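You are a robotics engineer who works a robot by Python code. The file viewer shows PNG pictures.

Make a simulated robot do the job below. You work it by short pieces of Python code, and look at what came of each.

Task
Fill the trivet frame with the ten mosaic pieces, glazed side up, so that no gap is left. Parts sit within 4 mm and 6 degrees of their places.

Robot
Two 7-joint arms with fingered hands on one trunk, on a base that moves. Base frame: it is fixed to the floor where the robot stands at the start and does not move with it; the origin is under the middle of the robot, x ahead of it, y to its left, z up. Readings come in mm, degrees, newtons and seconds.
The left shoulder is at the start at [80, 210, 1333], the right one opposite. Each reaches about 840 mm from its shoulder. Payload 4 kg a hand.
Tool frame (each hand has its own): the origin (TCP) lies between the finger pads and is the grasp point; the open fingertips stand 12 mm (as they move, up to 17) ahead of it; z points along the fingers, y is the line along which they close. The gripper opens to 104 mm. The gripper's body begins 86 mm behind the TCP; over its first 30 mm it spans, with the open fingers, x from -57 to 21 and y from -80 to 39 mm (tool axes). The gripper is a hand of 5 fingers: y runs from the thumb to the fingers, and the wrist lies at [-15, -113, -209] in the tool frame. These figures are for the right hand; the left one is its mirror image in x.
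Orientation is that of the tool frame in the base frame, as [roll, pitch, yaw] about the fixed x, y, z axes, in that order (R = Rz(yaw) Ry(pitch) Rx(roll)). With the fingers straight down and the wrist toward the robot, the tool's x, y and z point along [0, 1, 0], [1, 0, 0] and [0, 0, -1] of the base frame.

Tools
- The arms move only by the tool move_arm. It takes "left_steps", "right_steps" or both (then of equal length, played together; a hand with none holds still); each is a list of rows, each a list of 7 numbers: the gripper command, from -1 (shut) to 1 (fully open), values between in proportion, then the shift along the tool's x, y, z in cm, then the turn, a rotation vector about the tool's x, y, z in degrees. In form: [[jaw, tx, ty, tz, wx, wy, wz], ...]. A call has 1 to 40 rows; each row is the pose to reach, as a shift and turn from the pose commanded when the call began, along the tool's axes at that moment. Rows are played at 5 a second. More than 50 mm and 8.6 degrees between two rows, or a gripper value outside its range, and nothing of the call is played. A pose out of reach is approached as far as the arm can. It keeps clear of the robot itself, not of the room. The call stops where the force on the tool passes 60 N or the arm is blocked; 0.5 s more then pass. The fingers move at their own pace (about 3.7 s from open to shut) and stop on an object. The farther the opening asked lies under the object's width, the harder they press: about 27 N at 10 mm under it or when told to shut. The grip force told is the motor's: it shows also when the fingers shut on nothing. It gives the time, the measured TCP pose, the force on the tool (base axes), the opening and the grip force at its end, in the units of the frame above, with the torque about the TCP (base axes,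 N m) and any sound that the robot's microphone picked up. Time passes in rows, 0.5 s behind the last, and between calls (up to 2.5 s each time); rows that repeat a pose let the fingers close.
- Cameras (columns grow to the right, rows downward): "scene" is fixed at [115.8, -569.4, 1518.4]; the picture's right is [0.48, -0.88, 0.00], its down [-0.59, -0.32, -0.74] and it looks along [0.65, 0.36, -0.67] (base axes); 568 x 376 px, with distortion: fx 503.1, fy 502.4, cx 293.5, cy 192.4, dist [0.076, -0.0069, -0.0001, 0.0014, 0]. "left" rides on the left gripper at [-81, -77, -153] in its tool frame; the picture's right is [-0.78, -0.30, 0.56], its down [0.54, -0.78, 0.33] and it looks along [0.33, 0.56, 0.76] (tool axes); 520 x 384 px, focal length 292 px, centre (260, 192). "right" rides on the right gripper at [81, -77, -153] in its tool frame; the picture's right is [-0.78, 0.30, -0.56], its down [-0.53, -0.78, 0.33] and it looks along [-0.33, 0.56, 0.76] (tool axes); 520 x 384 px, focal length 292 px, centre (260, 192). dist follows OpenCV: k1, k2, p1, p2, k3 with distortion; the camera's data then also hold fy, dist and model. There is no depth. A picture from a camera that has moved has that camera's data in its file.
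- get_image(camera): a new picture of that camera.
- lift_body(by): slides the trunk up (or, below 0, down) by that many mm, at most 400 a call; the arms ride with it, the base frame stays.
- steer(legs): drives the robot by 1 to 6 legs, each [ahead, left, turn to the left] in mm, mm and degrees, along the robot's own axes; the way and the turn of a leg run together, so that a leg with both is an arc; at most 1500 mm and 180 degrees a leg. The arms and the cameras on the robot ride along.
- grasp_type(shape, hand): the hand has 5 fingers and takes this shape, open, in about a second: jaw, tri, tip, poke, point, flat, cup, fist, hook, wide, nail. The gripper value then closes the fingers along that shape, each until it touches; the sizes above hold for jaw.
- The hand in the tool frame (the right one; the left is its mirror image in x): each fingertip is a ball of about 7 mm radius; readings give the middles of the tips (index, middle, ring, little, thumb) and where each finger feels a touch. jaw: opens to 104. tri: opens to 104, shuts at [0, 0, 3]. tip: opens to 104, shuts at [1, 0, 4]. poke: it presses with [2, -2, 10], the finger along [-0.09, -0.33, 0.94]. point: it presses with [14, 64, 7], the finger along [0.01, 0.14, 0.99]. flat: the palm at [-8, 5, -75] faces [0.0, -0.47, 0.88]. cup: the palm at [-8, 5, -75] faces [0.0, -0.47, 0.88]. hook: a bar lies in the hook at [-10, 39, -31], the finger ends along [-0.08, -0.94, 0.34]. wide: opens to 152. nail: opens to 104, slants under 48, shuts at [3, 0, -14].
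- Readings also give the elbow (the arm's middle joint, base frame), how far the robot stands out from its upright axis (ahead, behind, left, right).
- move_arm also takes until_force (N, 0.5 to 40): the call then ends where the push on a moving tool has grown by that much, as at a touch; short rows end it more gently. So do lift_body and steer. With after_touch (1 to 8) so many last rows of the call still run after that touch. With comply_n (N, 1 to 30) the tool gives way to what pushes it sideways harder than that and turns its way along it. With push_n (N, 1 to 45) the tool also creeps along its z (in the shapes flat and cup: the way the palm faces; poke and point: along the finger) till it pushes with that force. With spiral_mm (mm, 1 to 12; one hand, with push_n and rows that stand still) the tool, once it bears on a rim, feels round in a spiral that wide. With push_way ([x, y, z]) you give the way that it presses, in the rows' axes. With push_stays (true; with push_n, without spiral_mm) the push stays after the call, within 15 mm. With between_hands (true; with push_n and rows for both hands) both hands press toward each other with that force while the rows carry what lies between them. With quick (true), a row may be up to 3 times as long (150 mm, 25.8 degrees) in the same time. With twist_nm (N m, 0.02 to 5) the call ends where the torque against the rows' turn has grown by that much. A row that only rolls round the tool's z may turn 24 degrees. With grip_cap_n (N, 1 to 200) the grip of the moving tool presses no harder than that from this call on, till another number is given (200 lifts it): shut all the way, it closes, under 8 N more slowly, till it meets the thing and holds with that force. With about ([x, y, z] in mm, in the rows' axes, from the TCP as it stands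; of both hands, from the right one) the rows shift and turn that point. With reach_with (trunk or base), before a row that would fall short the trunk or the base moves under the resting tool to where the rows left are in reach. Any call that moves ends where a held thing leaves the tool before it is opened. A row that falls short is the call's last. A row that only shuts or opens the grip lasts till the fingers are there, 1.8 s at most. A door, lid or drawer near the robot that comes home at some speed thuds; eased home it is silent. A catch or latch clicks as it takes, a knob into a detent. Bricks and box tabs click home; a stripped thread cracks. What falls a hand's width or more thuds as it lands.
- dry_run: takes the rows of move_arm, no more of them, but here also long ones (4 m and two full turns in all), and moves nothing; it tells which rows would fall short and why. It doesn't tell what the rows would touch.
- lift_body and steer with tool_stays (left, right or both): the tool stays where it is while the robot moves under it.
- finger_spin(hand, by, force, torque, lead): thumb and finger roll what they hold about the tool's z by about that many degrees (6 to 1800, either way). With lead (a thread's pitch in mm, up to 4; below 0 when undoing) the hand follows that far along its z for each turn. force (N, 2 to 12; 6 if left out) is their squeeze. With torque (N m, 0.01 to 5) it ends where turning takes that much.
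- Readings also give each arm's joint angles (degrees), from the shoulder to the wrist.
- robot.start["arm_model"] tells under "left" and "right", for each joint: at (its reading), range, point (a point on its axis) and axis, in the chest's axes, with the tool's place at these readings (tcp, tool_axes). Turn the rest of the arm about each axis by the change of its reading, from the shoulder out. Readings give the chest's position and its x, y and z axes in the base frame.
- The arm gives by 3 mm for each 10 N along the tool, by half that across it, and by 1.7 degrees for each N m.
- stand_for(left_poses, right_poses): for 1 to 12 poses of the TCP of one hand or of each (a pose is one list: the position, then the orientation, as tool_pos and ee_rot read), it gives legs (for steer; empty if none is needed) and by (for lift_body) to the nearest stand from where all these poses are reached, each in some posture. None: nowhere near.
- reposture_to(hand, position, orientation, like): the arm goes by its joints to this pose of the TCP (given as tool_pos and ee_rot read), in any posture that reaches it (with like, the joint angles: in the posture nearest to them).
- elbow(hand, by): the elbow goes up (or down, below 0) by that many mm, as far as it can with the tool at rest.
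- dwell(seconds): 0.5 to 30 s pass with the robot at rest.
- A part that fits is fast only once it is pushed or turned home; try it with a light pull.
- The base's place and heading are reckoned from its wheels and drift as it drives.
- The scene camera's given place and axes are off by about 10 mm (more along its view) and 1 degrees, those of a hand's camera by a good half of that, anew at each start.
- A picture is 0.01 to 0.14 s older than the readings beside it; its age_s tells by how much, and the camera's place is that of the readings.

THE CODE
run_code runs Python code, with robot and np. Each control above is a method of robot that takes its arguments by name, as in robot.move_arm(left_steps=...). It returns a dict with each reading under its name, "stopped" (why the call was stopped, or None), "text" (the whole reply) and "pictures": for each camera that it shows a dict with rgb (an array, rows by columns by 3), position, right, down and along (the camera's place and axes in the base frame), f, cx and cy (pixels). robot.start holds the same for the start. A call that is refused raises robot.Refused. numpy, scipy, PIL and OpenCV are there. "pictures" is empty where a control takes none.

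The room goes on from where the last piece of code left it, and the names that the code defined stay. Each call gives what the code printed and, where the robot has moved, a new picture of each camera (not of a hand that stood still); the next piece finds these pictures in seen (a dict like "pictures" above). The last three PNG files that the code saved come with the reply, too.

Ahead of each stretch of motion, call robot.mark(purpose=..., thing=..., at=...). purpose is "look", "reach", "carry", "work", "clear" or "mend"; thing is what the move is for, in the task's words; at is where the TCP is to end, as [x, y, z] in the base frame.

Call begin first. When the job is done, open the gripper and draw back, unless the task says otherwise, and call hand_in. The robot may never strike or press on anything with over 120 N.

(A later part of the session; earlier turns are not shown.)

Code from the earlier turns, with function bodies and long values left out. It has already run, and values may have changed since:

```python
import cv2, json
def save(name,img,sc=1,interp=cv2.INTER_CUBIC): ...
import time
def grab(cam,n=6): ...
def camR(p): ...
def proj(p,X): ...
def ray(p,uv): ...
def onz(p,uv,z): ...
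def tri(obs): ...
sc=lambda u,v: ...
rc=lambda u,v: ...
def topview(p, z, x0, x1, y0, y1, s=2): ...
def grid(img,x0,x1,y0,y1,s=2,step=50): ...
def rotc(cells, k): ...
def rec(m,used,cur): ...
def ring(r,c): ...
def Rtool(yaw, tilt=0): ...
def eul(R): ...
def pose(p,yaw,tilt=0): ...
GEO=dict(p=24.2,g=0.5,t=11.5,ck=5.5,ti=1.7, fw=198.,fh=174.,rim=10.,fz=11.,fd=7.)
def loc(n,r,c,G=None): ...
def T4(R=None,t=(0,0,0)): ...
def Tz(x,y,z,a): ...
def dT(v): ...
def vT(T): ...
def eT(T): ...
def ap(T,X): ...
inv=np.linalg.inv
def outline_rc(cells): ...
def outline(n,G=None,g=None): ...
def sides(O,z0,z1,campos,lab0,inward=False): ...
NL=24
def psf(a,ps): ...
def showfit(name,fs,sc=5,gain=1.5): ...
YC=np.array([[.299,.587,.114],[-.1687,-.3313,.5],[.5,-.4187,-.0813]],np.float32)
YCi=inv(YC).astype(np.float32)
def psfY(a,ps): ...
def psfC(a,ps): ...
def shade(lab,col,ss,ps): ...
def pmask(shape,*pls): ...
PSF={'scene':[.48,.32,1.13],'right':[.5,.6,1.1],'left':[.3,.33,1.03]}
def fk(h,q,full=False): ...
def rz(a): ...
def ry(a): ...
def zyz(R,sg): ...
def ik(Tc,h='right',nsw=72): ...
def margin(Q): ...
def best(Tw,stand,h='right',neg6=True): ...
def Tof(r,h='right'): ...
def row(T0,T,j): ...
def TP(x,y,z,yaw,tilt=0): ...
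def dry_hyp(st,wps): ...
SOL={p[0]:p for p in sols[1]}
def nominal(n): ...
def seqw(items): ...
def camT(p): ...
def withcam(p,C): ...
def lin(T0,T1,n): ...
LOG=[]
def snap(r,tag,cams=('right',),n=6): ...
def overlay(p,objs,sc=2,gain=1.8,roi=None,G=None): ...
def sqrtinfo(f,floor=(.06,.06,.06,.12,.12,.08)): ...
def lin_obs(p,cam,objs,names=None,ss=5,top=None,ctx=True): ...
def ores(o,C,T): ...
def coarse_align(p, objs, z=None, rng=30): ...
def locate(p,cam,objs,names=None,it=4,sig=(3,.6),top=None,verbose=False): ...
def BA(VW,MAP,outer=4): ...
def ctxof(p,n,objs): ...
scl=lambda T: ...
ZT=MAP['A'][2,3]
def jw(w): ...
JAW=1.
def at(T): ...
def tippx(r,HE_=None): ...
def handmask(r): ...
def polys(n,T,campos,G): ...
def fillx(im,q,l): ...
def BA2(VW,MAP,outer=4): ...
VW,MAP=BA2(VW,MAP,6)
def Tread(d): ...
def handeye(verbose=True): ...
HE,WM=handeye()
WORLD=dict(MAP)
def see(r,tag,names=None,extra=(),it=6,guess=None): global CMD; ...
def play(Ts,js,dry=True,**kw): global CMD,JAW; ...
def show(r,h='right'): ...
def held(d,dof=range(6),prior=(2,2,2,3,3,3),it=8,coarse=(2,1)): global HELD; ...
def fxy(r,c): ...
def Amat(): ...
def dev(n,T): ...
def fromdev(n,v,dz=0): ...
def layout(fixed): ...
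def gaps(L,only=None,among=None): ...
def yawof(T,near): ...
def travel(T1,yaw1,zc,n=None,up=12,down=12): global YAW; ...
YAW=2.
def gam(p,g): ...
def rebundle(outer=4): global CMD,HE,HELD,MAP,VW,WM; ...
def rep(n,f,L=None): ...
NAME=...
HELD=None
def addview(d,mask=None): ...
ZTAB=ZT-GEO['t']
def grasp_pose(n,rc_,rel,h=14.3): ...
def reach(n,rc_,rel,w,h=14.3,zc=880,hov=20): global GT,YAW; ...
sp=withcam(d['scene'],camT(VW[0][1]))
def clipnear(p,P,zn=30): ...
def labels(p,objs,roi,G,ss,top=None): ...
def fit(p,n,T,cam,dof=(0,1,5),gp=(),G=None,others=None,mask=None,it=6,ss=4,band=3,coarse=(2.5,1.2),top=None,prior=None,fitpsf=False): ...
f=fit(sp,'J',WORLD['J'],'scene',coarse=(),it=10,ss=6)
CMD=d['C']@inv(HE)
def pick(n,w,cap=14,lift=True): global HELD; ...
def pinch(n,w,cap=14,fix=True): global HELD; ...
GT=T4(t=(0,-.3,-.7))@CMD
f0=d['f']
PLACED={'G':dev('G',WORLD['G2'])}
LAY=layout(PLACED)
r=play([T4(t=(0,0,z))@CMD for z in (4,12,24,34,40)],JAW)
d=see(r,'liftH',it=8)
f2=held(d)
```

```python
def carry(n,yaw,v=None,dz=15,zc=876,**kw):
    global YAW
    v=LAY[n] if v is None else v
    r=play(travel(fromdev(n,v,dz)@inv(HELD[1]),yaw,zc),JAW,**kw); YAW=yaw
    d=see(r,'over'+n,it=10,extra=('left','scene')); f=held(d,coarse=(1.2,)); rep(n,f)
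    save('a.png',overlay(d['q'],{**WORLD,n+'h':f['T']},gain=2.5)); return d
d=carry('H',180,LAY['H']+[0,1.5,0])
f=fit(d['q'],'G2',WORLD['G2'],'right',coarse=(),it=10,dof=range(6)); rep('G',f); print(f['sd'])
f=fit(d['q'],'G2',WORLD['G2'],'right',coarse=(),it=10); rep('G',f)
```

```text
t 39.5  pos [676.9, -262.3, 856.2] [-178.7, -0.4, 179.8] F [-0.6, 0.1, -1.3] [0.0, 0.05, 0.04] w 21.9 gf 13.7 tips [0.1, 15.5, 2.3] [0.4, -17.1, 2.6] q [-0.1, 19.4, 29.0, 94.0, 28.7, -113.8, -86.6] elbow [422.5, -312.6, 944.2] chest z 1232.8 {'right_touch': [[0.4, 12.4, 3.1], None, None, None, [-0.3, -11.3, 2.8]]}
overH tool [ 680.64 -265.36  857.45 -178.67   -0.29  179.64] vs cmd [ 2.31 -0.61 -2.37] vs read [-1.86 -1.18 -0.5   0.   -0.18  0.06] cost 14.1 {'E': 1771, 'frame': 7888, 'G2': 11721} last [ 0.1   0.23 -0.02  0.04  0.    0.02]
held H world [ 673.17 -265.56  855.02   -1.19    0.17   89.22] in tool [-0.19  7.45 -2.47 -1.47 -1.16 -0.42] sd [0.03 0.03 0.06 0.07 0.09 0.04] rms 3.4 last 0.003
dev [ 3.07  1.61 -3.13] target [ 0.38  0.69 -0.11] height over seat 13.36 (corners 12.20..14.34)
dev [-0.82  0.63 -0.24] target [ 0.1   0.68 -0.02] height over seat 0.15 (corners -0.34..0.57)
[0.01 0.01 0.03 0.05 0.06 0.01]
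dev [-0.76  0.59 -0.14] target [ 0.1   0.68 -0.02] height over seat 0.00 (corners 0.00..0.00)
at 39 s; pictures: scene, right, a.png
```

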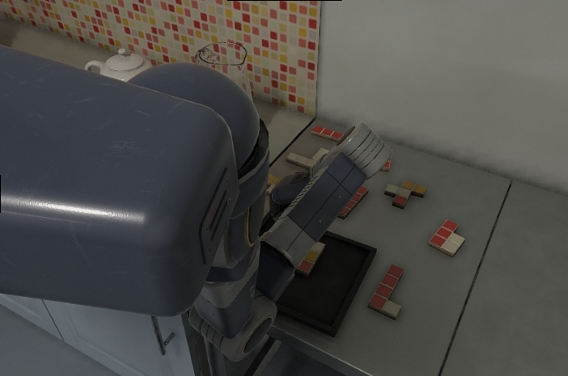

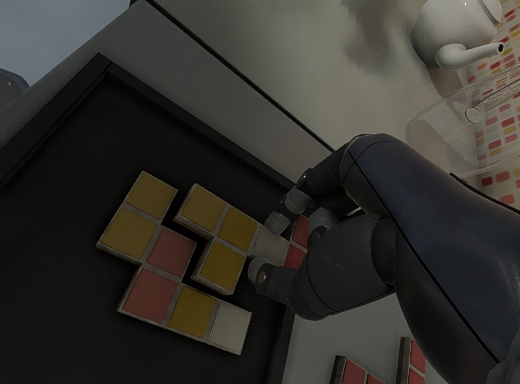

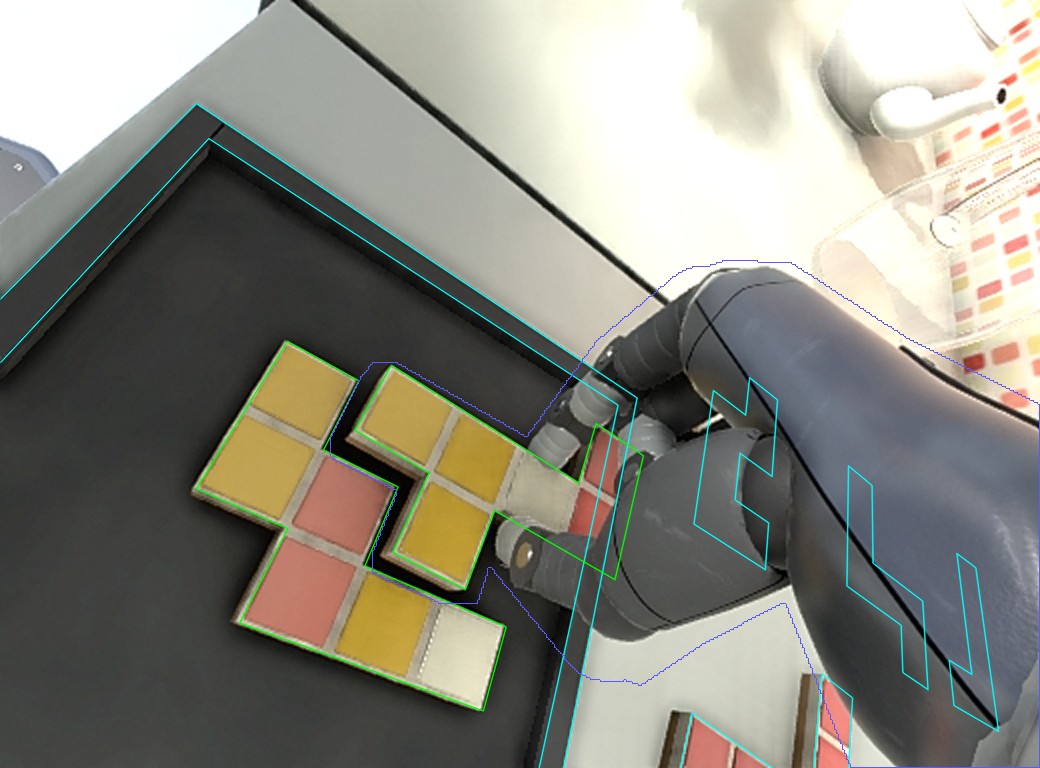

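```python
addview(d); t0=time.time(); rebundle(5); print(time.time()-t0)
print('G',dev('G',WORLD['G2']),WORLD['G2'][2,3]-WORLD['frame'][2,3])
fs=[]
for c,p in VW[6:]:
    s=p['tag']
    for n in p['names']:
        f=fit(p,n,MAP[n],'right',coarse=(),it=5,others=ctxof(p,n,{a:MAP[a] for a in p['names']}),ss=3,prior=(1,1,1,1,1,1))
        if f and f['vis']>1000:
            s+='  %s %s'%(n,(eT(f['T'])-eT(MAP[n]))[[0,1,5]])
            if p['tag']=='overH' and n in('frame','G2'): fs.append(f)
    print(s)
showfit('a.png',fs[:1],2,3); showfit('b.png',fs[1:],3,2.5)
```

```text
0 0.8 1.15 | 1 0.63 0.27 | 2 0.6 0.15 | 3 0.59 0.15 | 4 0.59 0.13 | {'p': 25.0, 'g': 0.51, 't': 10.72, 'ck': 4.93, 'ti': 1.42, 'fw': 202.32, 'fh': 177.35, 'rim': 9.21, 'fz': 11.07, 'fd': 8.16, 'th': 0.36, 'ci': 0.13}
HE [-6.02 -0.1  -2.57  0.26 -0.08  0.27] W [-2.96  3.35 -1.49 -0.01 -0.01  0.1 ] sd [0.34 0.36 0.62 0.06 0.05 0.08 0.3  0.31 0.71 0.04 0.03 0.09]
nearG [-0.14  0.63 -0.32  0.05  0.03 -0.09]
setG [ 0.76  0.92 -0.04 -0.11  0.07 -0.01]
relG [ 0.2   0.02  0.23 -0.01  0.03  0.01]
preH [-0.03 -0.68 -0.09  0.03  0.09 -0.1 ]
lowH [-0.39 -0.41 -0.48  0.01  0.05 -0.06]
gripH [ 0.1  -0.31 -0.55 -0.14  0.01 -0.03]
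liftH [-0.25  0.69 -0.4   0.03 -0.02 -0.01]
overH [-2.19 -0.43 -0.47 -0.19 -0.03  0.01]
frame [ 629.94 -306.26  838.17    0.      0.      2.34]
42.018991470336914
G [-0.22  0.27 -0.01] 3.7817397975441054
lowG  B [ 0.01 -0.07 -0.13]  F [-0.02  0.06 -0.09]  G [ 0.08 -0.02 -0.06]
overG  E [-0.09  0.04 -0.05]  H [-0.03  0.03 -0.02]  J [-0.01 -0.01  0.09]  frame [0.02 0.1  0.02]
relG  E [-0.1   0.04 -0.06]  H [-0.09  0.08 -0.03]  J [-0.   -0.14  0.17]  frame [ 0.12  0.05 -0.01]  G2 [ 0.01  0.04 -0.03]
preH  B [-0.16  0.05  0.02]  E [0.   0.01 0.02]  F [-0.03 -0.04 -0.1 ]  H [-0.02 -0.03  0.04]  frame [ 0.41  0.2  -0.18]
lowH  B [-0.04  0.05 -0.01]  E [-0.04 -0.01  0.05]  F [ 0.05 -0.01  0.04]  H [-0.05 -0.    0.04]  frame [ 0.51  0.94 -0.26]
overH  E [ 0.13 -0.    0.01]  frame [ 0.19  0.02 -0.03]  G2 [ 0.03 -0.08 -0.05]
at 39 s; pictures: a.png, b.png
```

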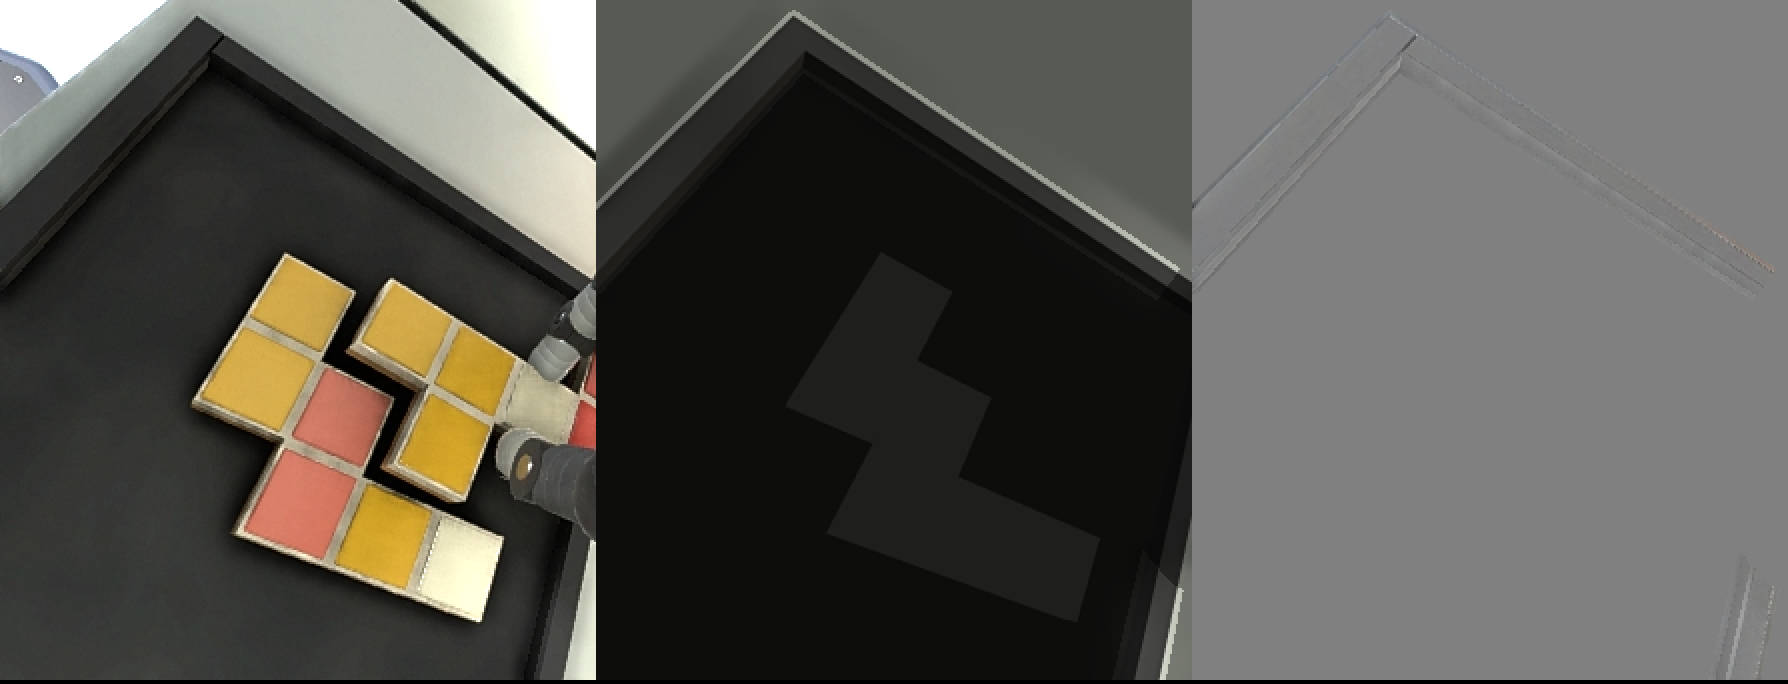

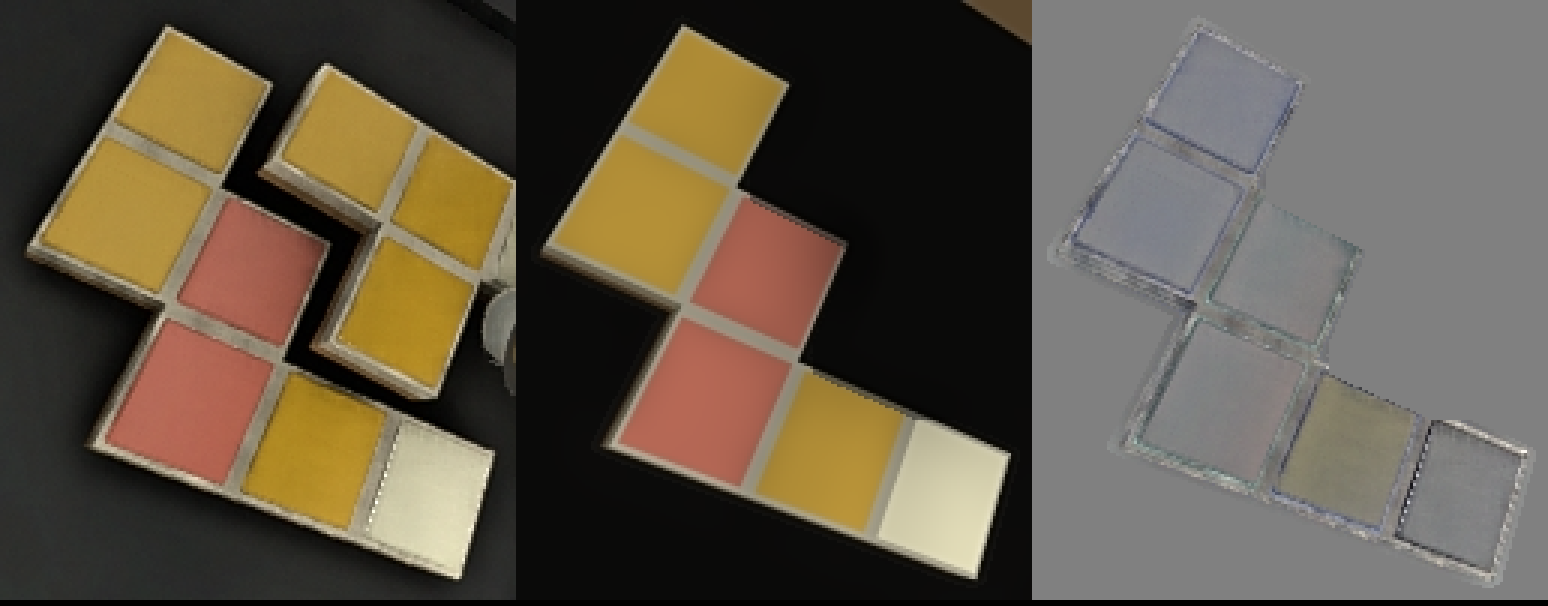

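```python
def nominal(n):
    q=SOL[n][5]; m=np.mean([(r,c) for r,c,_ in q],0)
    return Tz(-(m[0]-3)*25,-(m[1]-3.5)*25,WORLD['G2'][2,3]-WORLD['frame'][2,3],90*SOL[n][1])
def relayout():
    global PLACED,LAY
    PLACED={k[0]:dev(k[0],T) for k,T in WORLD.items() if len(k)==2}; LAY=layout(PLACED)
def rep(n,f,L=None):
    v=dev(n,f['T']); E=inv(fromdev(n,v))@f['T']; O=ap(E,outline(n))[:,2]
    vb=dev(n,f['T']@T4(t=(0,0,-GEO['t'])))
    print('dev',v,'bottom',vb,'target',LAY[n],'height %.2f (corners %.2f..%.2f)'%(E[2,3],O.min(),O.max()),gaps({**LAY,n:vb},n,PLACED)); return v
def step(n,v,dz,rows=4,tag='fine',j=None,**kw):
    r=play(lin(CMD,fromdev(n,v,dz)@inv(HELD[1]),rows),JAW if j is None else j,**kw); d=see(r,tag+n+str(len(LOG)),it=10,guess=CMD); f=held(d,coarse=(1.2,)); rep(n,f); return d
relayout(); d=LOG[-1]; f=held(d,coarse=()); rep('H',f)
d=step('H',LAY['H']+[0,.8,0],12.5,grip_cap_n=7)
```

```text
held H world [ 673.67 -265.71  855.36   -1.07   -0.15   89.32] in tool [-0.41  7.63 -2.18 -1.49 -1.25 -0.4 ] sd [0.03 0.03 0.06 0.07 0.09 0.04] rms 3.4 last 0.007
dev [ 3.68  1.23 -3.01] bottom [ 3.88  1.24 -3.01] target [ 0.24  0.43 -0.08] height 13.40 (corners 12.36..14.35) {'H+xrim': -4.35, 'H-yG': 2.2, 'H-xG': 3.13}
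t 40.7  pos [673.1, -261.4, 855.9] [-178.7, -1.4, -177.7] F [-0.5, -0.1, -1.5] [-0.03, -0.02, 0.01] w 23.0 gf 7.2 tips [0.9, 15.6, 2.9] [-0.4, -18.4, 3.7] q [3.2, 19.7, 24.6, 92.6, 29.9, -115.2, -87.1] elbow [426.1, -316.9, 945.7] chest z 1233.4 {'right_touch': [[0.5, 12.4, 2.9], None, None, None, [0.2, -13.6, 4.2]]}
fineH17 tool [ 677.73 -264.93  857.21 -178.96   -1.6  -177.58] vs cmd [-0.16  0.1   0.8 ] vs read [-2.55 -0.37 -0.17 -0.29  0.05 -0.1 ] cost 13.4 {'E': 936, 'frame': 8169, 'G2': 11333} last [ 0.05  0.01 -0.02  0.   -0.01  0.  ]
held H world [ 669.83 -266.83  855.37   -0.08   -1.43   94.07] in tool [-1.53  7.92 -2.09 -1.7  -2.42  1.69] sd [0.03 0.03 0.06 0.07 0.09 0.04] rms 3.4 last 0.007
dev [-0.21  0.26  1.73] bottom [-0.2   0.53  1.73] target [ 0.24  0.43 -0.08] height 13.42 (corners 12.46..14.40) {'H+xrim': 1.32, 'H-yG': -0.38, 'H-xG': 0.63}
at 41 s; pictures: scene, right
```

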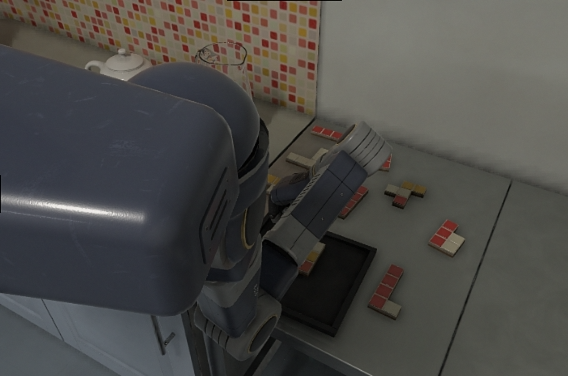

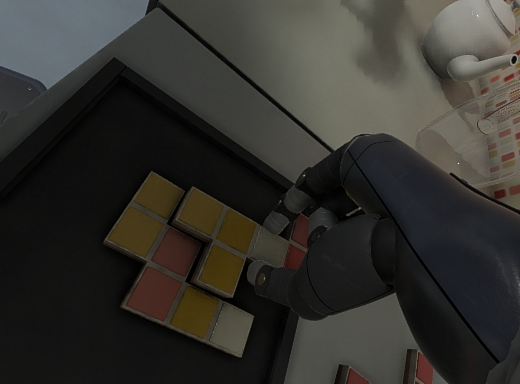

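```python
d=step('H',LAY['H']+[0,.8,0],12.2,rows=3); print(d['right']['std'])
```

```text
t 41.6  pos [674.6, -260.4, 854.4] [-177.4, -1.7, -179.2] F [0.4, -0.1, -0.7] [0.01, 0.0, -0.03] w 22.3 gf 6.9 tips [1.6, 15.5, 4.6] [-0.4, -18.4, 3.7] q [2.6, 19.4, 24.4, 93.3, 28.9, -114.3, -85.4] elbow [420.9, -312.7, 945.8] chest z 1233.3 {'right_touch': [[0.5, 11.7, 4.3], None, None, None, [0.5, -12.0, 4.3]]}
fineH18 tool [ 678.3  -264.44  855.99 -177.76   -1.79 -179.15] vs cmd [ 0.1  -0.28  0.04] vs read [-2.06 -0.95 -0.94 -0.32  0.08 -0.08] cost 15.1 {'E': 1096, 'frame': 8290, 'G2': 11301} last [ 0.03  0.03 -0.02  0.01 -0.01 -0.  ]
held H world [ 670.56 -265.71  853.93   -0.08    0.32   92.36] in tool [-1.07  7.69 -2.35 -1.93 -1.87  1.51] sd [0.03 0.03 0.06 0.07 0.08 0.04] rms 3.3 last 0.008
dev [0.56 1.36 0.03] bottom [0.58 1.3  0.03] target [ 0.24  0.43 -0.08] height 11.98 (corners 11.80..12.18) {'H+xrim': 0.91, 'H-yG': 2.0, 'H-xG': 1.78}
1.7676816
at 42 s; pictures: scene
```

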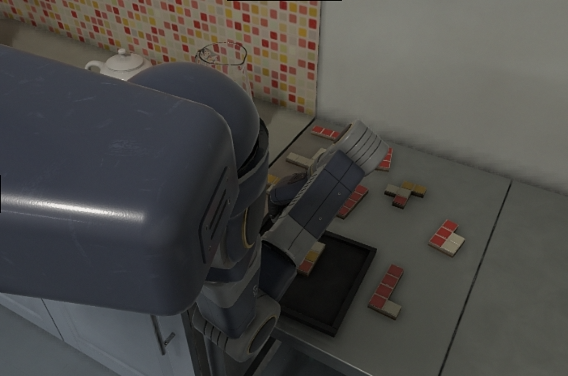

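```python
d=step('H',LAY['H']+[0,.4,0],1.5,rows=6)
```

```text
t 43.1  pos [673.5, -259.8, 844.9] [-177.5, -1.6, -179.1] F [-0.6, 0.6, -0.6] [0.02, -0.02, -0.03] w 22.3 gf 7.1 tips [1.6, 15.5, 4.6] [-0.4, -18.4, 3.7] q [2.7, 18.5, 24.4, 92.2, 28.9, -112.7, -86.4] elbow [422.4, -318.0, 943.9] chest z 1233.3 {'right_touch': [[0.9, 12.2, 4.1], None, None, None, [0.3, -12.0, 4.9]]}
fineH19 tool [ 678.16 -264.77  846.44 -177.79   -1.75 -179.13] vs cmd [0.15 0.23 0.93] vs read [-1.96 -1.48 -0.91 -0.27  0.1  -0.06] cost 6.2 {'E': 720, 'frame': 8705, 'G2': 11620} last [ 0.03 -0.04  0.   -0.01 -0.01 -0.  ]
held H world [ 670.56 -265.93  844.1    -0.22   -0.09   92.45] in tool [-0.94  7.54 -2.61 -2.04 -2.25  1.58] sd [0.03 0.03 0.06 0.06 0.07 0.03] rms 3.7 last 0.002
dev [0.56 1.14 0.11] bottom [0.6  1.15 0.11] target [ 0.24  0.43 -0.08] height 2.15 (corners 1.92..2.38) {'H+xrim': 0.88, 'H-yG': 1.78, 'H-xG': 1.79}
at 43 s; pictures: scene, right
```

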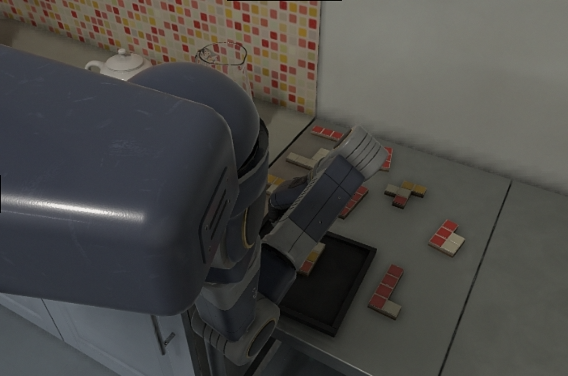

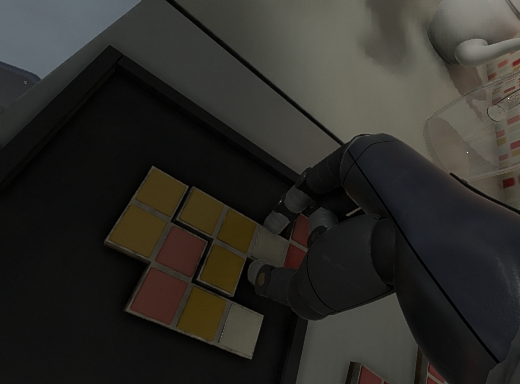

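```python
def setdown(n,v,zs=(1.3,.5,-.3)):
    r=play([fromdev(n,v,z)@inv(HELD[1]) for z in zs],JAW); d=see(r,'set'+n+str(len(LOG)),it=10,guess=CMD); f=held(d,coarse=(1.2,)); rep(n,f); return d
d=setdown('H',np.array([.35,.4,-.05]))
```

```text
t 44.2  pos [672.7, -261.7, 843.8] [-177.5, -1.8, -179.7] F [0.6, 0.3, -0.2] [0.01, -0.02, -0.02] w 22.3 gf 6.9 tips [1.1, 15.1, 4.1] [-0.4, -18.4, 3.7] q [2.7, 18.1, 24.5, 92.3, 29.0, -112.2, -86.3] elbow [417.7, -317.2, 940.5] chest z 1233.4 {'right_touch': [[1.0, 12.1, 3.6], None, None, None, [0.2, -11.7, 3.8]]}
setH20 tool [ 677.29 -265.56  844.25 -177.76   -1.8  -179.63] vs cmd [-0.7  -0.02  0.28] vs read [-2.31 -0.48  0.11 -0.2   0.02 -0.09] cost 6.4 {'E': 738, 'frame': 8848, 'G2': 11370} last [ 0.01 -0.03  0.03 -0.01 -0.01 -0.01]
held H world [ 669.68 -266.56  841.98    0.37   -0.58   91.91] in tool [-0.85  7.54 -2.54 -1.49 -2.78  1.56] sd [0.03 0.03 0.07 0.07 0.08 0.04] rms 3.8 last 0.008
dev [-0.35  0.54 -0.43] bottom [-0.42  0.65 -0.43] target [ 0.24  0.43 -0.08] height 0.03 (corners -0.39..0.49) {'H+xrim': 1.64, 'H-yG': 1.42, 'H-xG': 0.52}
at 44 s; pictures: scene
```

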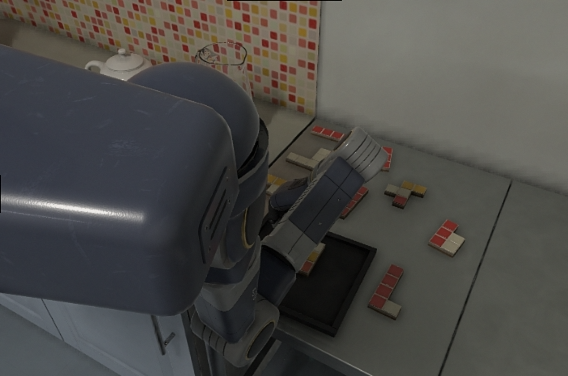

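```python
def nudge(n,dv,dz=0,rows=2,tag='nudge'):
    P=(CMD@HELD[1])[:3,3]; D=T4(t=P+WORLD['frame'][:3,:3]@[dv[0],dv[1],dz])@Tz(0,0,0,dv[2])@T4(t=-P)
    r=play(lin(CMD,D@CMD,rows),JAW); d=see(r,tag+n+str(len(LOG)),it=10,guess=CMD); f=held(d,coarse=(1.2,)); d['v']=rep(n,f); return d
def release(n,w,extra=9):
    global HELD
    robot.mark(purpose='clear',thing=NAME[n],at=at(T4(t=(0,0,30))@CMD))
    r=play([CMD],[jw(w+extra)]); d=see(r,'rel'+n+str(len(LOG)),it=10,guess=CMD,extra=('left','scene')); f=held(d); rep(n,f)
    f3=fit(d['q'],n,fromdev(n,dev(n,f['T'])),'right',mask=d['right']['mask'],others=WORLD,coarse=(1.2,),it=8); v=rep(n,f3); print(f3['rms'])
    WORLD[n+'2']=MAP[n+'2']=fromdev(n,v); HELD=None; addview(d); relayout(); return d
d=nudge('H',(.5,-.1,.25),-.5)
if np.all(np.abs(d['v']-LAY['H'])<[.45,.45,.35]): d=release('H',24)
```

```text
t 45.0  pos [673.3, -262.6, 842.7] [-177.6, -1.7, -179.0] F [0.8, 0.7, 1.5] [-0.01, 0.01, 0.03] w 22.3 gf 6.8 tips [1.1, 15.1, 4.1] [-0.4, -18.4, 3.7] q [2.8, 18.4, 24.4, 91.9, 28.8, -112.5, -86.8] elbow [423.4, -316.7, 943.1] chest z 1233.4 {'right_touch': [[0.5, 12.1, 3.5], None, None, None, [0.3, -12.0, 3.6]]}
nudgeH21 tool [ 678.1  -265.8   844.02 -177.79   -1.79 -179.09] vs cmd [ 0.32 -0.19  0.27] vs read [-2.09 -0.29 -0.4  -0.29  0.04 -0.07] cost 6.1 {'E': 711, 'frame': 8847, 'G2': 11467} last [ 0.05  0.03 -0.04  0.01 -0.01 -0.  ]
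held H world [ 670.35 -266.73  841.88    0.33   -0.69   91.46] in tool [-0.72  7.7  -2.41 -1.48 -2.88  0.57] sd [0.03 0.03 0.06 0.06 0.08 0.03] rms 3.9 last 0.047
dev [ 0.32  0.35 -0.88] bottom [ 0.26  0.48 -0.88] target [ 0.24  0.43 -0.08] height -0.08 (corners -0.49..0.38) {'H+xrim': 0.67, 'H-yG': 1.28, 'H-xG': 0.91}
at 45 s; pictures: scene
```

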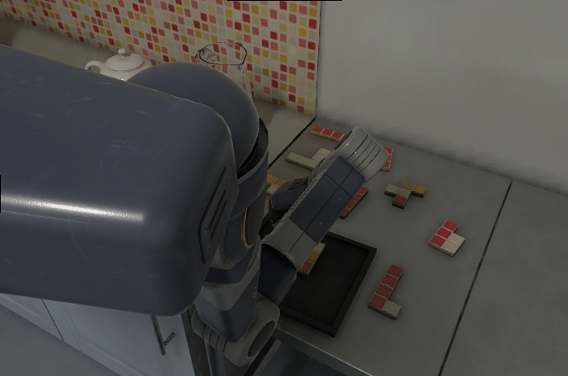

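```python
d=nudge('H',(0,0,.5),.5)
```

```text
t 45.6  pos [673.3, -262.6, 842.7] [-177.5, -1.7, -178.6] F [0.9, -0.3, 1.3] [0.0, 0.01, -0.02] w 22.3 gf 7.2 tips [1.1, 15.1, 4.1] [-0.4, -18.4, 3.7] q [2.9, 18.6, 24.3, 91.6, 28.8, -112.7, -87.2] elbow [420.3, -318.6, 939.6] chest z 1233.4 {'right_touch': [[1.0, 12.2, 2.8], None, None, None, [0.0, -12.4, 4.5]]}
nudgeH22 tool [ 678.05 -265.79  844.04 -177.75   -1.82 -178.66] vs cmd [-0.05 -0.06 -0.48] vs read [-2.29  0.07 -0.88 -0.21  0.08 -0.06] cost 4.7 {'E': 654, 'frame': 8835, 'G2': 11450} last [-0.01  0.02  0.    0.01  0.    0.  ]
held H world [ 670.27 -266.79  842.02    0.42   -0.57   91.45] in tool [-0.73  7.73 -2.3  -1.4  -2.82  0.13] sd [0.03 0.03 0.06 0.07 0.09 0.04] rms 4.0 last 0.148
dev [ 0.23  0.29 -0.88] bottom [ 0.16  0.39 -0.88] target [ 0.24  0.43 -0.08] height 0.06 (corners -0.39..0.58) {'H+xrim': 0.77, 'H-yG': 1.2, 'H-xG': 0.8}
at 46 s; pictures: scene
```

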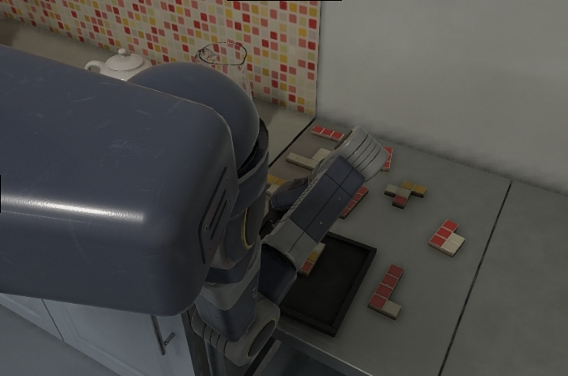

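```python
d=nudge('H',(0,0,0),1.0)
```

```text
t 46.0  pos [673.2, -262.8, 843.1] [-177.5, -1.8, -178.6] F [-0.6, 1.3, 0.0] [0.02, 0.0, -0.02] w 22.1 gf 7.2 tips [1.1, 15.1, 4.1] [0.7, -18.2, 2.1] q [2.9, 18.6, 24.3, 91.7, 28.8, -112.8, -87.1] elbow [420.3, -318.6, 939.6] chest z 1233.3 {'right_touch': [[1.9, 12.2, 4.0], None, None, None, [1.4, -12.1, 4.5]]}
nudgeH23 tool [ 677.89 -265.91  844.39 -177.69   -1.9  -178.59] vs cmd [-0.16 -0.12 -0.65] vs read [-2.3   0.12 -0.85 -0.16  0.09 -0.12] cost 4.2 {'E': 655, 'frame': 8818, 'G2': 11387} last [-0.01  0.03  0.01  0.01  0.    0.  ]
held H world [ 670.06 -266.78  841.79    0.55   -0.79   91.44] in tool [-0.57  7.75 -2.88 -1.35 -3.1   0.06] sd [0.03 0.03 0.07 0.07 0.09 0.04] rms 4.0 last 0.036
dev [ 0.03  0.3  -0.89] bottom [-0.07  0.45 -0.89] target [ 0.24  0.43 -0.08] height -0.16 (corners -0.76..0.52) {'H+xrim': 0.99, 'H-yG': 1.26, 'H-xG': 0.57}
at 46 s; pictures: scene
```

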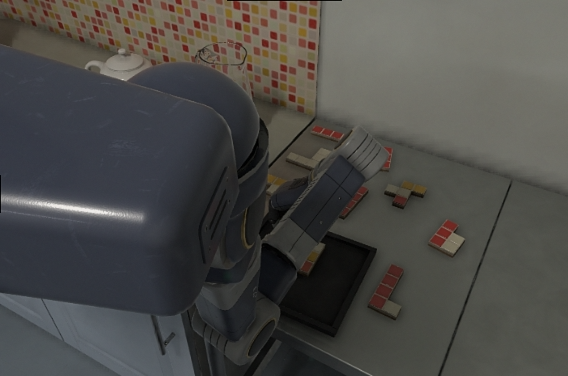

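```python
for d in LOG[-4:]:
    f3=fit(d['q'],'H',fromdev('H',dev('H',d['f']['T'])),'right',mask=d['right']['mask'],others=WORLD,coarse=(1.2,),it=8); v=rep('H',f3)
L=layout({**PLACED,'H':v}); print(sorted(gaps(L).items(),key=lambda q:q[1])[:14])
showfit('a.png',[d['f'],f3],3,2.5)
```

```text
dev [-0.4   0.55 -0.55] bottom [-0.4   0.55 -0.55] target [ 0.24  0.43 -0.08] height 0.00 (corners 0.00..0.00) {'H+xrim': 1.54, 'H-yG': 1.33, 'H-xG': 0.46}
dev [ 0.23  0.29 -1.01] bottom [ 0.23  0.29 -1.01] target [ 0.24  0.43 -0.08] height 0.00 (corners 0.00..0.00) {'H+xrim': 0.6, 'H-yG': 1.11, 'H-xG': 0.79}
dev [ 0.22  0.3  -1.04] bottom [ 0.22  0.3  -1.04] target [ 0.24  0.43 -0.08] height 0.00 (corners 0.00..0.00) {'H+xrim': 0.6, 'H-yG': 1.11, 'H-xG': 0.76}
dev [-0.08  0.23 -1.09] bottom [-0.08  0.23 -1.09] target [ 0.24  0.43 -0.08] height 0.00 (corners 0.00..0.00) {'H+xrim': 0.87, 'H-yG': 1.05, 'H-xG': 0.43}
[('G+xH', 0.43), ('H-yJ', 0.56), ('C-yH', 0.65), ('G+yJ', 0.71), ('E+yrim', 0.71), ('C+yE', 0.75), ('J+xrim', 0.85), ('A-xrim', 0.85), ('I+yrim', 0.86), ('H+yI', 0.86), ('H+xrim', 0.87), ('C+xG', 0.93), ('D-yF', 0.95), ('B+xJ', 0.97)]
at 46 s; pictures: a.png
```

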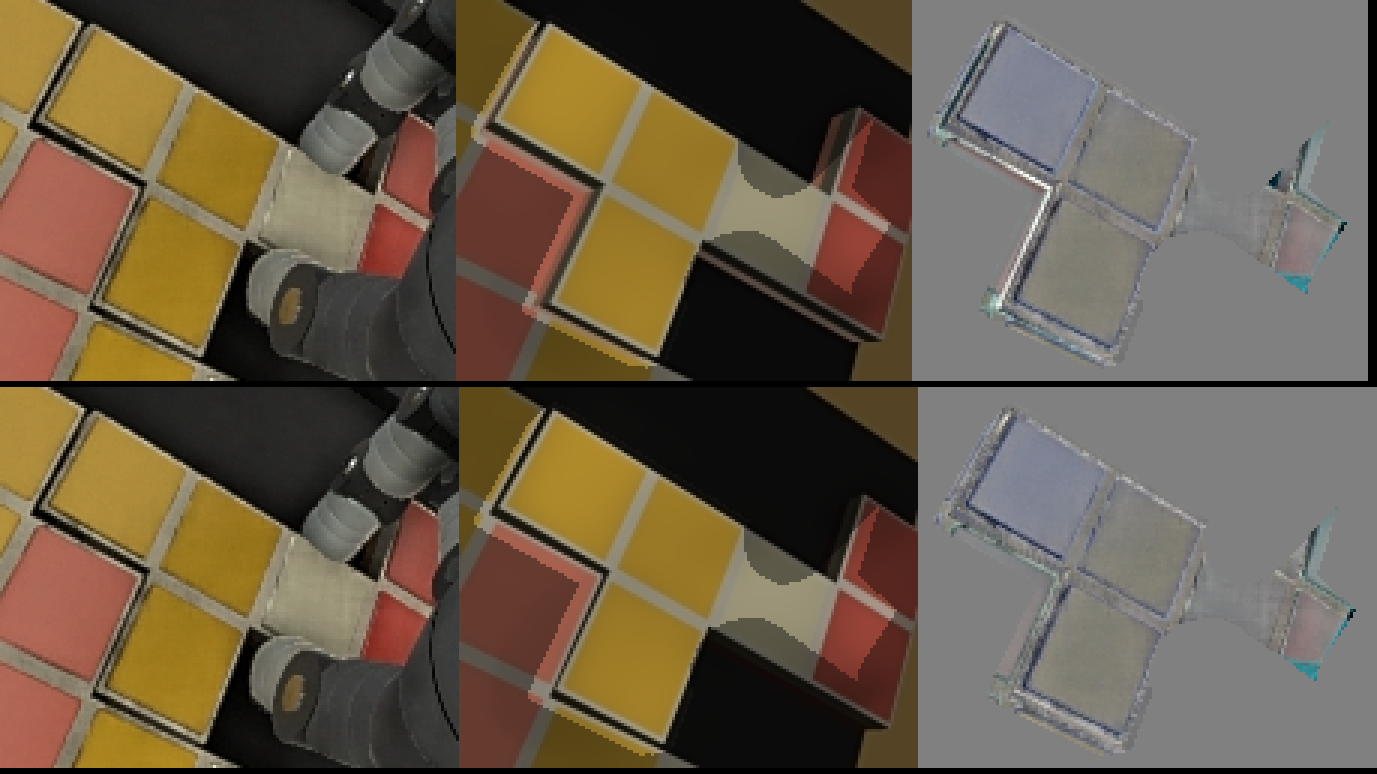

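```python
def clipd(P,dd):
    if dd.min()>=0: return P
    o=[]
    for i in range(len(P)):
        j=(i+1)%len(P)
        if dd[i]>=0: o.append(P[i])
        if (dd[i]>=0)!=(dd[j]>=0): o.append(P[i]+(P[j]-P[i])*dd[i]/(dd[i]-dd[j]))
    return np.array(o).reshape(-1,3)
NL=48
def labels(p,objs,roi,G,ss,top=None):
    u0,v0,u1,v1=roi; im=np.zeros(((v1-v0)*ss,(u1-u0)*ss),np.uint8); L=[]
    for n,T in objs.items():
        for o,P,l in polys(n,T,p['position'],G):
            if n!=top: L.append((o,P,l))
            elif o>=4: L.append((o+10,P,l+24))
            elif T[0,3]>735 or T[1,3]<-425: L.append((o+10,P,l+24))
            else: L+=[(o,P,l+24),(3.7+o/100,clipd(P,P[:,2]-MAP['frame'][2,3]),l+24),(o+10,clipd(P,P[:,2]-MAP['G2'][2,3]),l+24)]
    L=[(o,clipnear(p,P),l) for o,P,l in L if len(P)>2]; L=[q for q in L if len(q[1])>2]
    if not L: return im
    L.sort(key=lambda q:q[0]); Q=(proj(p,np.vstack([q[1] for q in L]))-[u0,v0])*ss-.5; i=0
    for o,P,l in L: fillx(im,Q[i:i+len(P)],l); i+=len(P)
    return im
def flat(d,n):
    f3=fit(d['q'],n,fromdev(n,dev(n,d['f']['T'])),'right',mask=d['right']['mask'],others=ctxof(d['q'],n,{**WORLD,n:d['f']['T']}),coarse=(1.2,),it=8,top=n); print('flat',round(f3['rms'],2),end=' '); return rep(n,f3)
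_hm=handmask
def handmask(r): return _hm(r)|pmask((384,520),[(292,262),(303,243),(320,240),(320,270)])
d=nudge('H',(.15,.1,.6),1.2); v=flat(d,'H')
```

```text
t 46.9  pos [673.2, -261.8, 845.2] [-177.5, -1.9, -178.2] F [0.2, -1.1, -1.7] [-0.01, -0.03, -0.03] w 22.1 gf 6.5 tips [1.2, 15.1, 3.9] [0.7, -18.2, 2.1] q [3.1, 18.9, 24.1, 91.5, 28.7, -113.3, -87.4] elbow [424.2, -316.8, 945.5] chest z 1233.3 {'right_touch': [[2.1, 11.3, 3.2], None, None, None, [1.4, -11.8, 4.3]]}
nudgeH24 tool [ 678.3  -265.75  845.38 -177.64   -1.95 -178.08] vs cmd [ 0.28 -0.03 -0.22] vs read [-2.28 -1.63  0.22 -0.17  0.01 -0.13] cost 3.2 {'E': 618, 'frame': 8754, 'G2': 11398} last [ 0.03 -0.02  0.01 -0.01 -0.01 -0.  ]
held H world [ 670.2  -266.85  843.09    0.47   -0.07   91.61] in tool [-0.72  8.05 -2.6  -1.47 -2.45 -0.31] sd [0.03 0.03 0.07 0.06 0.08 0.03] rms 3.6 last 0.006
dev [ 0.16  0.23 -0.73] bottom [ 0.07  0.25 -0.73] target [ 0.24  0.43 -0.08] height 1.13 (corners 0.74..1.59) {'H+xrim': 0.95, 'H-yG': 1.04, 'H-xG': 0.82}
flat 3.82 dev [ 0.56  0.76 -0.84] bottom [ 0.56  0.76 -0.84] target [ 0.24  0.43 -0.08] height 0.00 (corners 0.00..0.00) {'H+xrim': 0.39, 'H-yG': 1.56, 'H-xG': 1.24}
at 47 s; pictures: scene
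```

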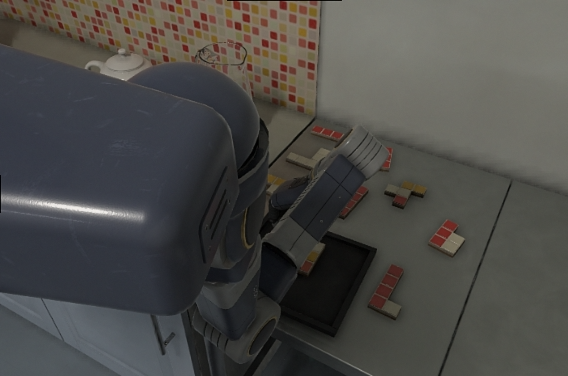

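```python
def fixdown(n,dv,dz,tag='set'):
    P=(CMD@HELD[1])[:3,3]; D=T4(t=P+WORLD['frame'][:3,:3]@[dv[0],dv[1],0])@Tz(0,0,0,dv[2])@T4(t=-P)
    Ts=[T4(t=(0,0,dz*a))@D@CMD for a in (0,.1,.5,1)]
    r=play(Ts,JAW); d=see(r,tag+n+str(len(LOG)),it=10,guess=CMD); f=held(d,coarse=(1.2,)); d['v']=rep(n,f); return d
d=fixdown('H',(0,.1,.7),-1.5); v=flat(d,'H')
if np.all(np.abs(v-LAY['H'])<[.5,.5,.45]): d=release('H',24)
```

```text
t 47.9  pos [674.8, -261.3, 843.9] [-177.5, -2.0, -177.5] F [0.2, 0.6, 0.4] [-0.01, 0.02, 0.0] w 22.1 gf 7.2 tips [0.8, 16.2, 2.8] [0.7, -18.2, 2.1] q [3.0, 19.0, 23.9, 91.2, 28.7, -113.2, -87.8] elbow [424.2, -316.8, 945.5] chest z 1233.4 {'right_touch': [[0.7, 12.6, 4.4], None, None, None, [1.1, -11.7, 4.1]]}
setH25 tool [ 678.01 -265.07  844.47 -177.68   -1.95 -177.58] vs cmd [-0.27  0.47  0.59] vs read [-1.16 -0.93  0.03 -0.22  0.04 -0.07] cost 5.4 {'E': 492, 'frame': 8762, 'G2': 11497} last [ 0.01 -0.    0.02 -0.   -0.01 -0.  ]
held H world [ 669.98 -266.2   842.02    0.28   -0.57   92.11] in tool [-0.67  7.98 -2.75 -1.66 -2.91 -0.29] sd [0.03 0.03 0.07 0.06 0.08 0.03] rms 3.5 last 0.005
dev [-0.03  0.89 -0.23] bottom [-0.08  1.   -0.23] target [ 0.24  0.43 -0.08] height 0.06 (corners -0.28..0.45) {'H+xrim': 1.43, 'H-yG': 1.75, 'H-xG': 0.99}
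flat 3.51 dev [-0.01  0.9  -0.36] bottom [-0.01  0.9  -0.36] target [ 0.24  0.43 -0.08] height 0.00 (corners 0.00..0.00) {'H+xrim': 1.28, 'H-yG': 1.67, 'H-xG': 0.98}
t 49.4  pos [673.6, -262.6, 844.2] [-177.5, -2.0, -177.5] F [0.1, -1.0, -0.4] [0.01, -0.02, -0.02] w 33.7 gf 0.0 tips [1.3, 23.0, 3.9] [0.0, -23.8, 3.6] q [3.1, 19.0, 23.9, 91.1, 28.6, -113.2, -87.9] elbow [424.2, -316.8, 945.5] chest z 1233.3 {'left_mean force': [0.21, 0.09, -0.09], 'right_mean force': [-0.11, 0.03, 0.02]}
relH26 tool [ 678.19 -265.08  843.71 -177.62   -1.99 -177.6 ] vs cmd [ 0.18 -0.   -0.76] vs read [-1.93 -0.55 -0.34 -0.14  0.01 -0.03] cost 4.0 {'E': 480, 'frame': 8752, 'G2': 11573} last [ 0.01  0.02  0.01  0.01 -0.   -0.  ]
held H world [ 670.11 -266.08  841.92    0.31   -0.57   92.15] in tool [-0.58  8.05 -2.1  -1.67 -2.96 -0.23] sd [0.03 0.03 0.06 0.05 0.07 0.03] rms 3.6 last 0.005
dev [ 0.1   1.   -0.19] bottom [ 0.04  1.11 -0.19] target [ 0.24  0.43 -0.08] height -0.04 (corners -0.40..0.37) {'H+xrim': 1.33, 'H-yG': 1.86, 'H-xG': 1.15}
dev [ 0.09  0.98 -0.33] bottom [ 0.09  0.98 -0.33] target [ 0.24  0.43 -0.08] height 0.00 (corners 0.00..0.00) {'H+xrim': 1.2, 'H-yG': 1.74, 'H-xG': 1.1}
3.6244003772735596
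at 49 s; pictures: scene, right
```

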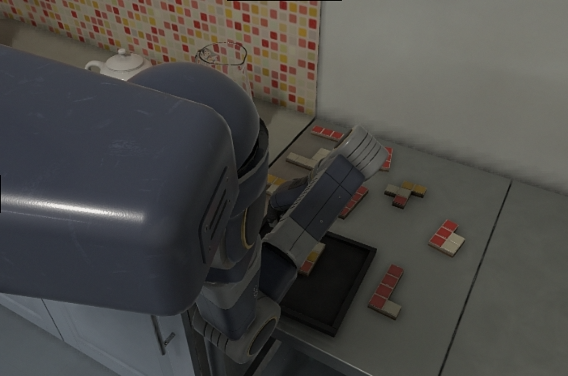

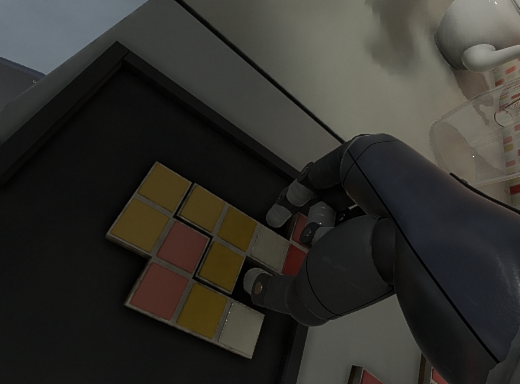

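```python
d=reach('I',(1,.25),90,86,h=14.2); addview(d)
sp=withcam(d['scene'],camT(VW[0][1]))
save('b.png',overlay(sp,WORLD,4,roi=(200,150,450,350)))
d=pick('I',74)
save('a.png',overlay(d['q'],WORLD,3,roi=(100,100,400,384)))
```

```text
t 54.6  pos [828.6, -507.7, 856.7] [179.9, 0.1, 80.5] F [-0.2, 0.4, 0.2] [0.01, 0.02, -0.01] w 86.2 gf 0.1 tips [-0.3, 49.9, 4.0] [-0.1, -51.2, 2.9] q [27.1, 28.0, 21.7, 81.2, 2.7, -72.3, -21.1] elbow [474.4, -356.5, 959.3] chest z 1233.0 {}
preI tool [ 832.51 -510.29  858.84  179.83    0.01   80.3 ] vs cmd [-2.02  1.12  2.74] vs read [-0.16  0.5  -0.69 -0.03  0.05  0.09] cost 5.1 {'B': 233, 'F': 6671, 'I': 5381} last [ 0.04 -0.02  0.   -0.   -0.01  0.  ]
target [ 834.53 -511.41  836.1   180.      0.     80.06]
t 55.9  pos [833.8, -507.9, 833.8] [179.9, 0.1, 79.9] F [0.0, 0.2, 0.1] [-0.02, 0.02, -0.01] w 86.2 gf 0.1 tips [-0.3, 49.9, 4.0] [-0.1, -51.2, 2.9] q [27.1, 27.1, 21.8, 77.8, 2.8, -68.0, -21.0] elbow [472.3, -357.8, 957.8] chest z 1233.0 {}
lowI tool [ 835.43 -511.4   835.46  180.     -0.11   79.87] vs cmd [ 0.91  0.01 -0.64] vs read [-0.41 -0.57 -0.87  0.09  0.12  0.  ] cost 3.4 {'F': 8167, 'I': 5699} last [ 0.01 -0.01  0.01 -0.   -0.    0.  ]
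err [-0.17 -0.89 -0.64  0.   -0.11 -0.19]
at 56 s; pictures: scene, right, b.png, a.png
```

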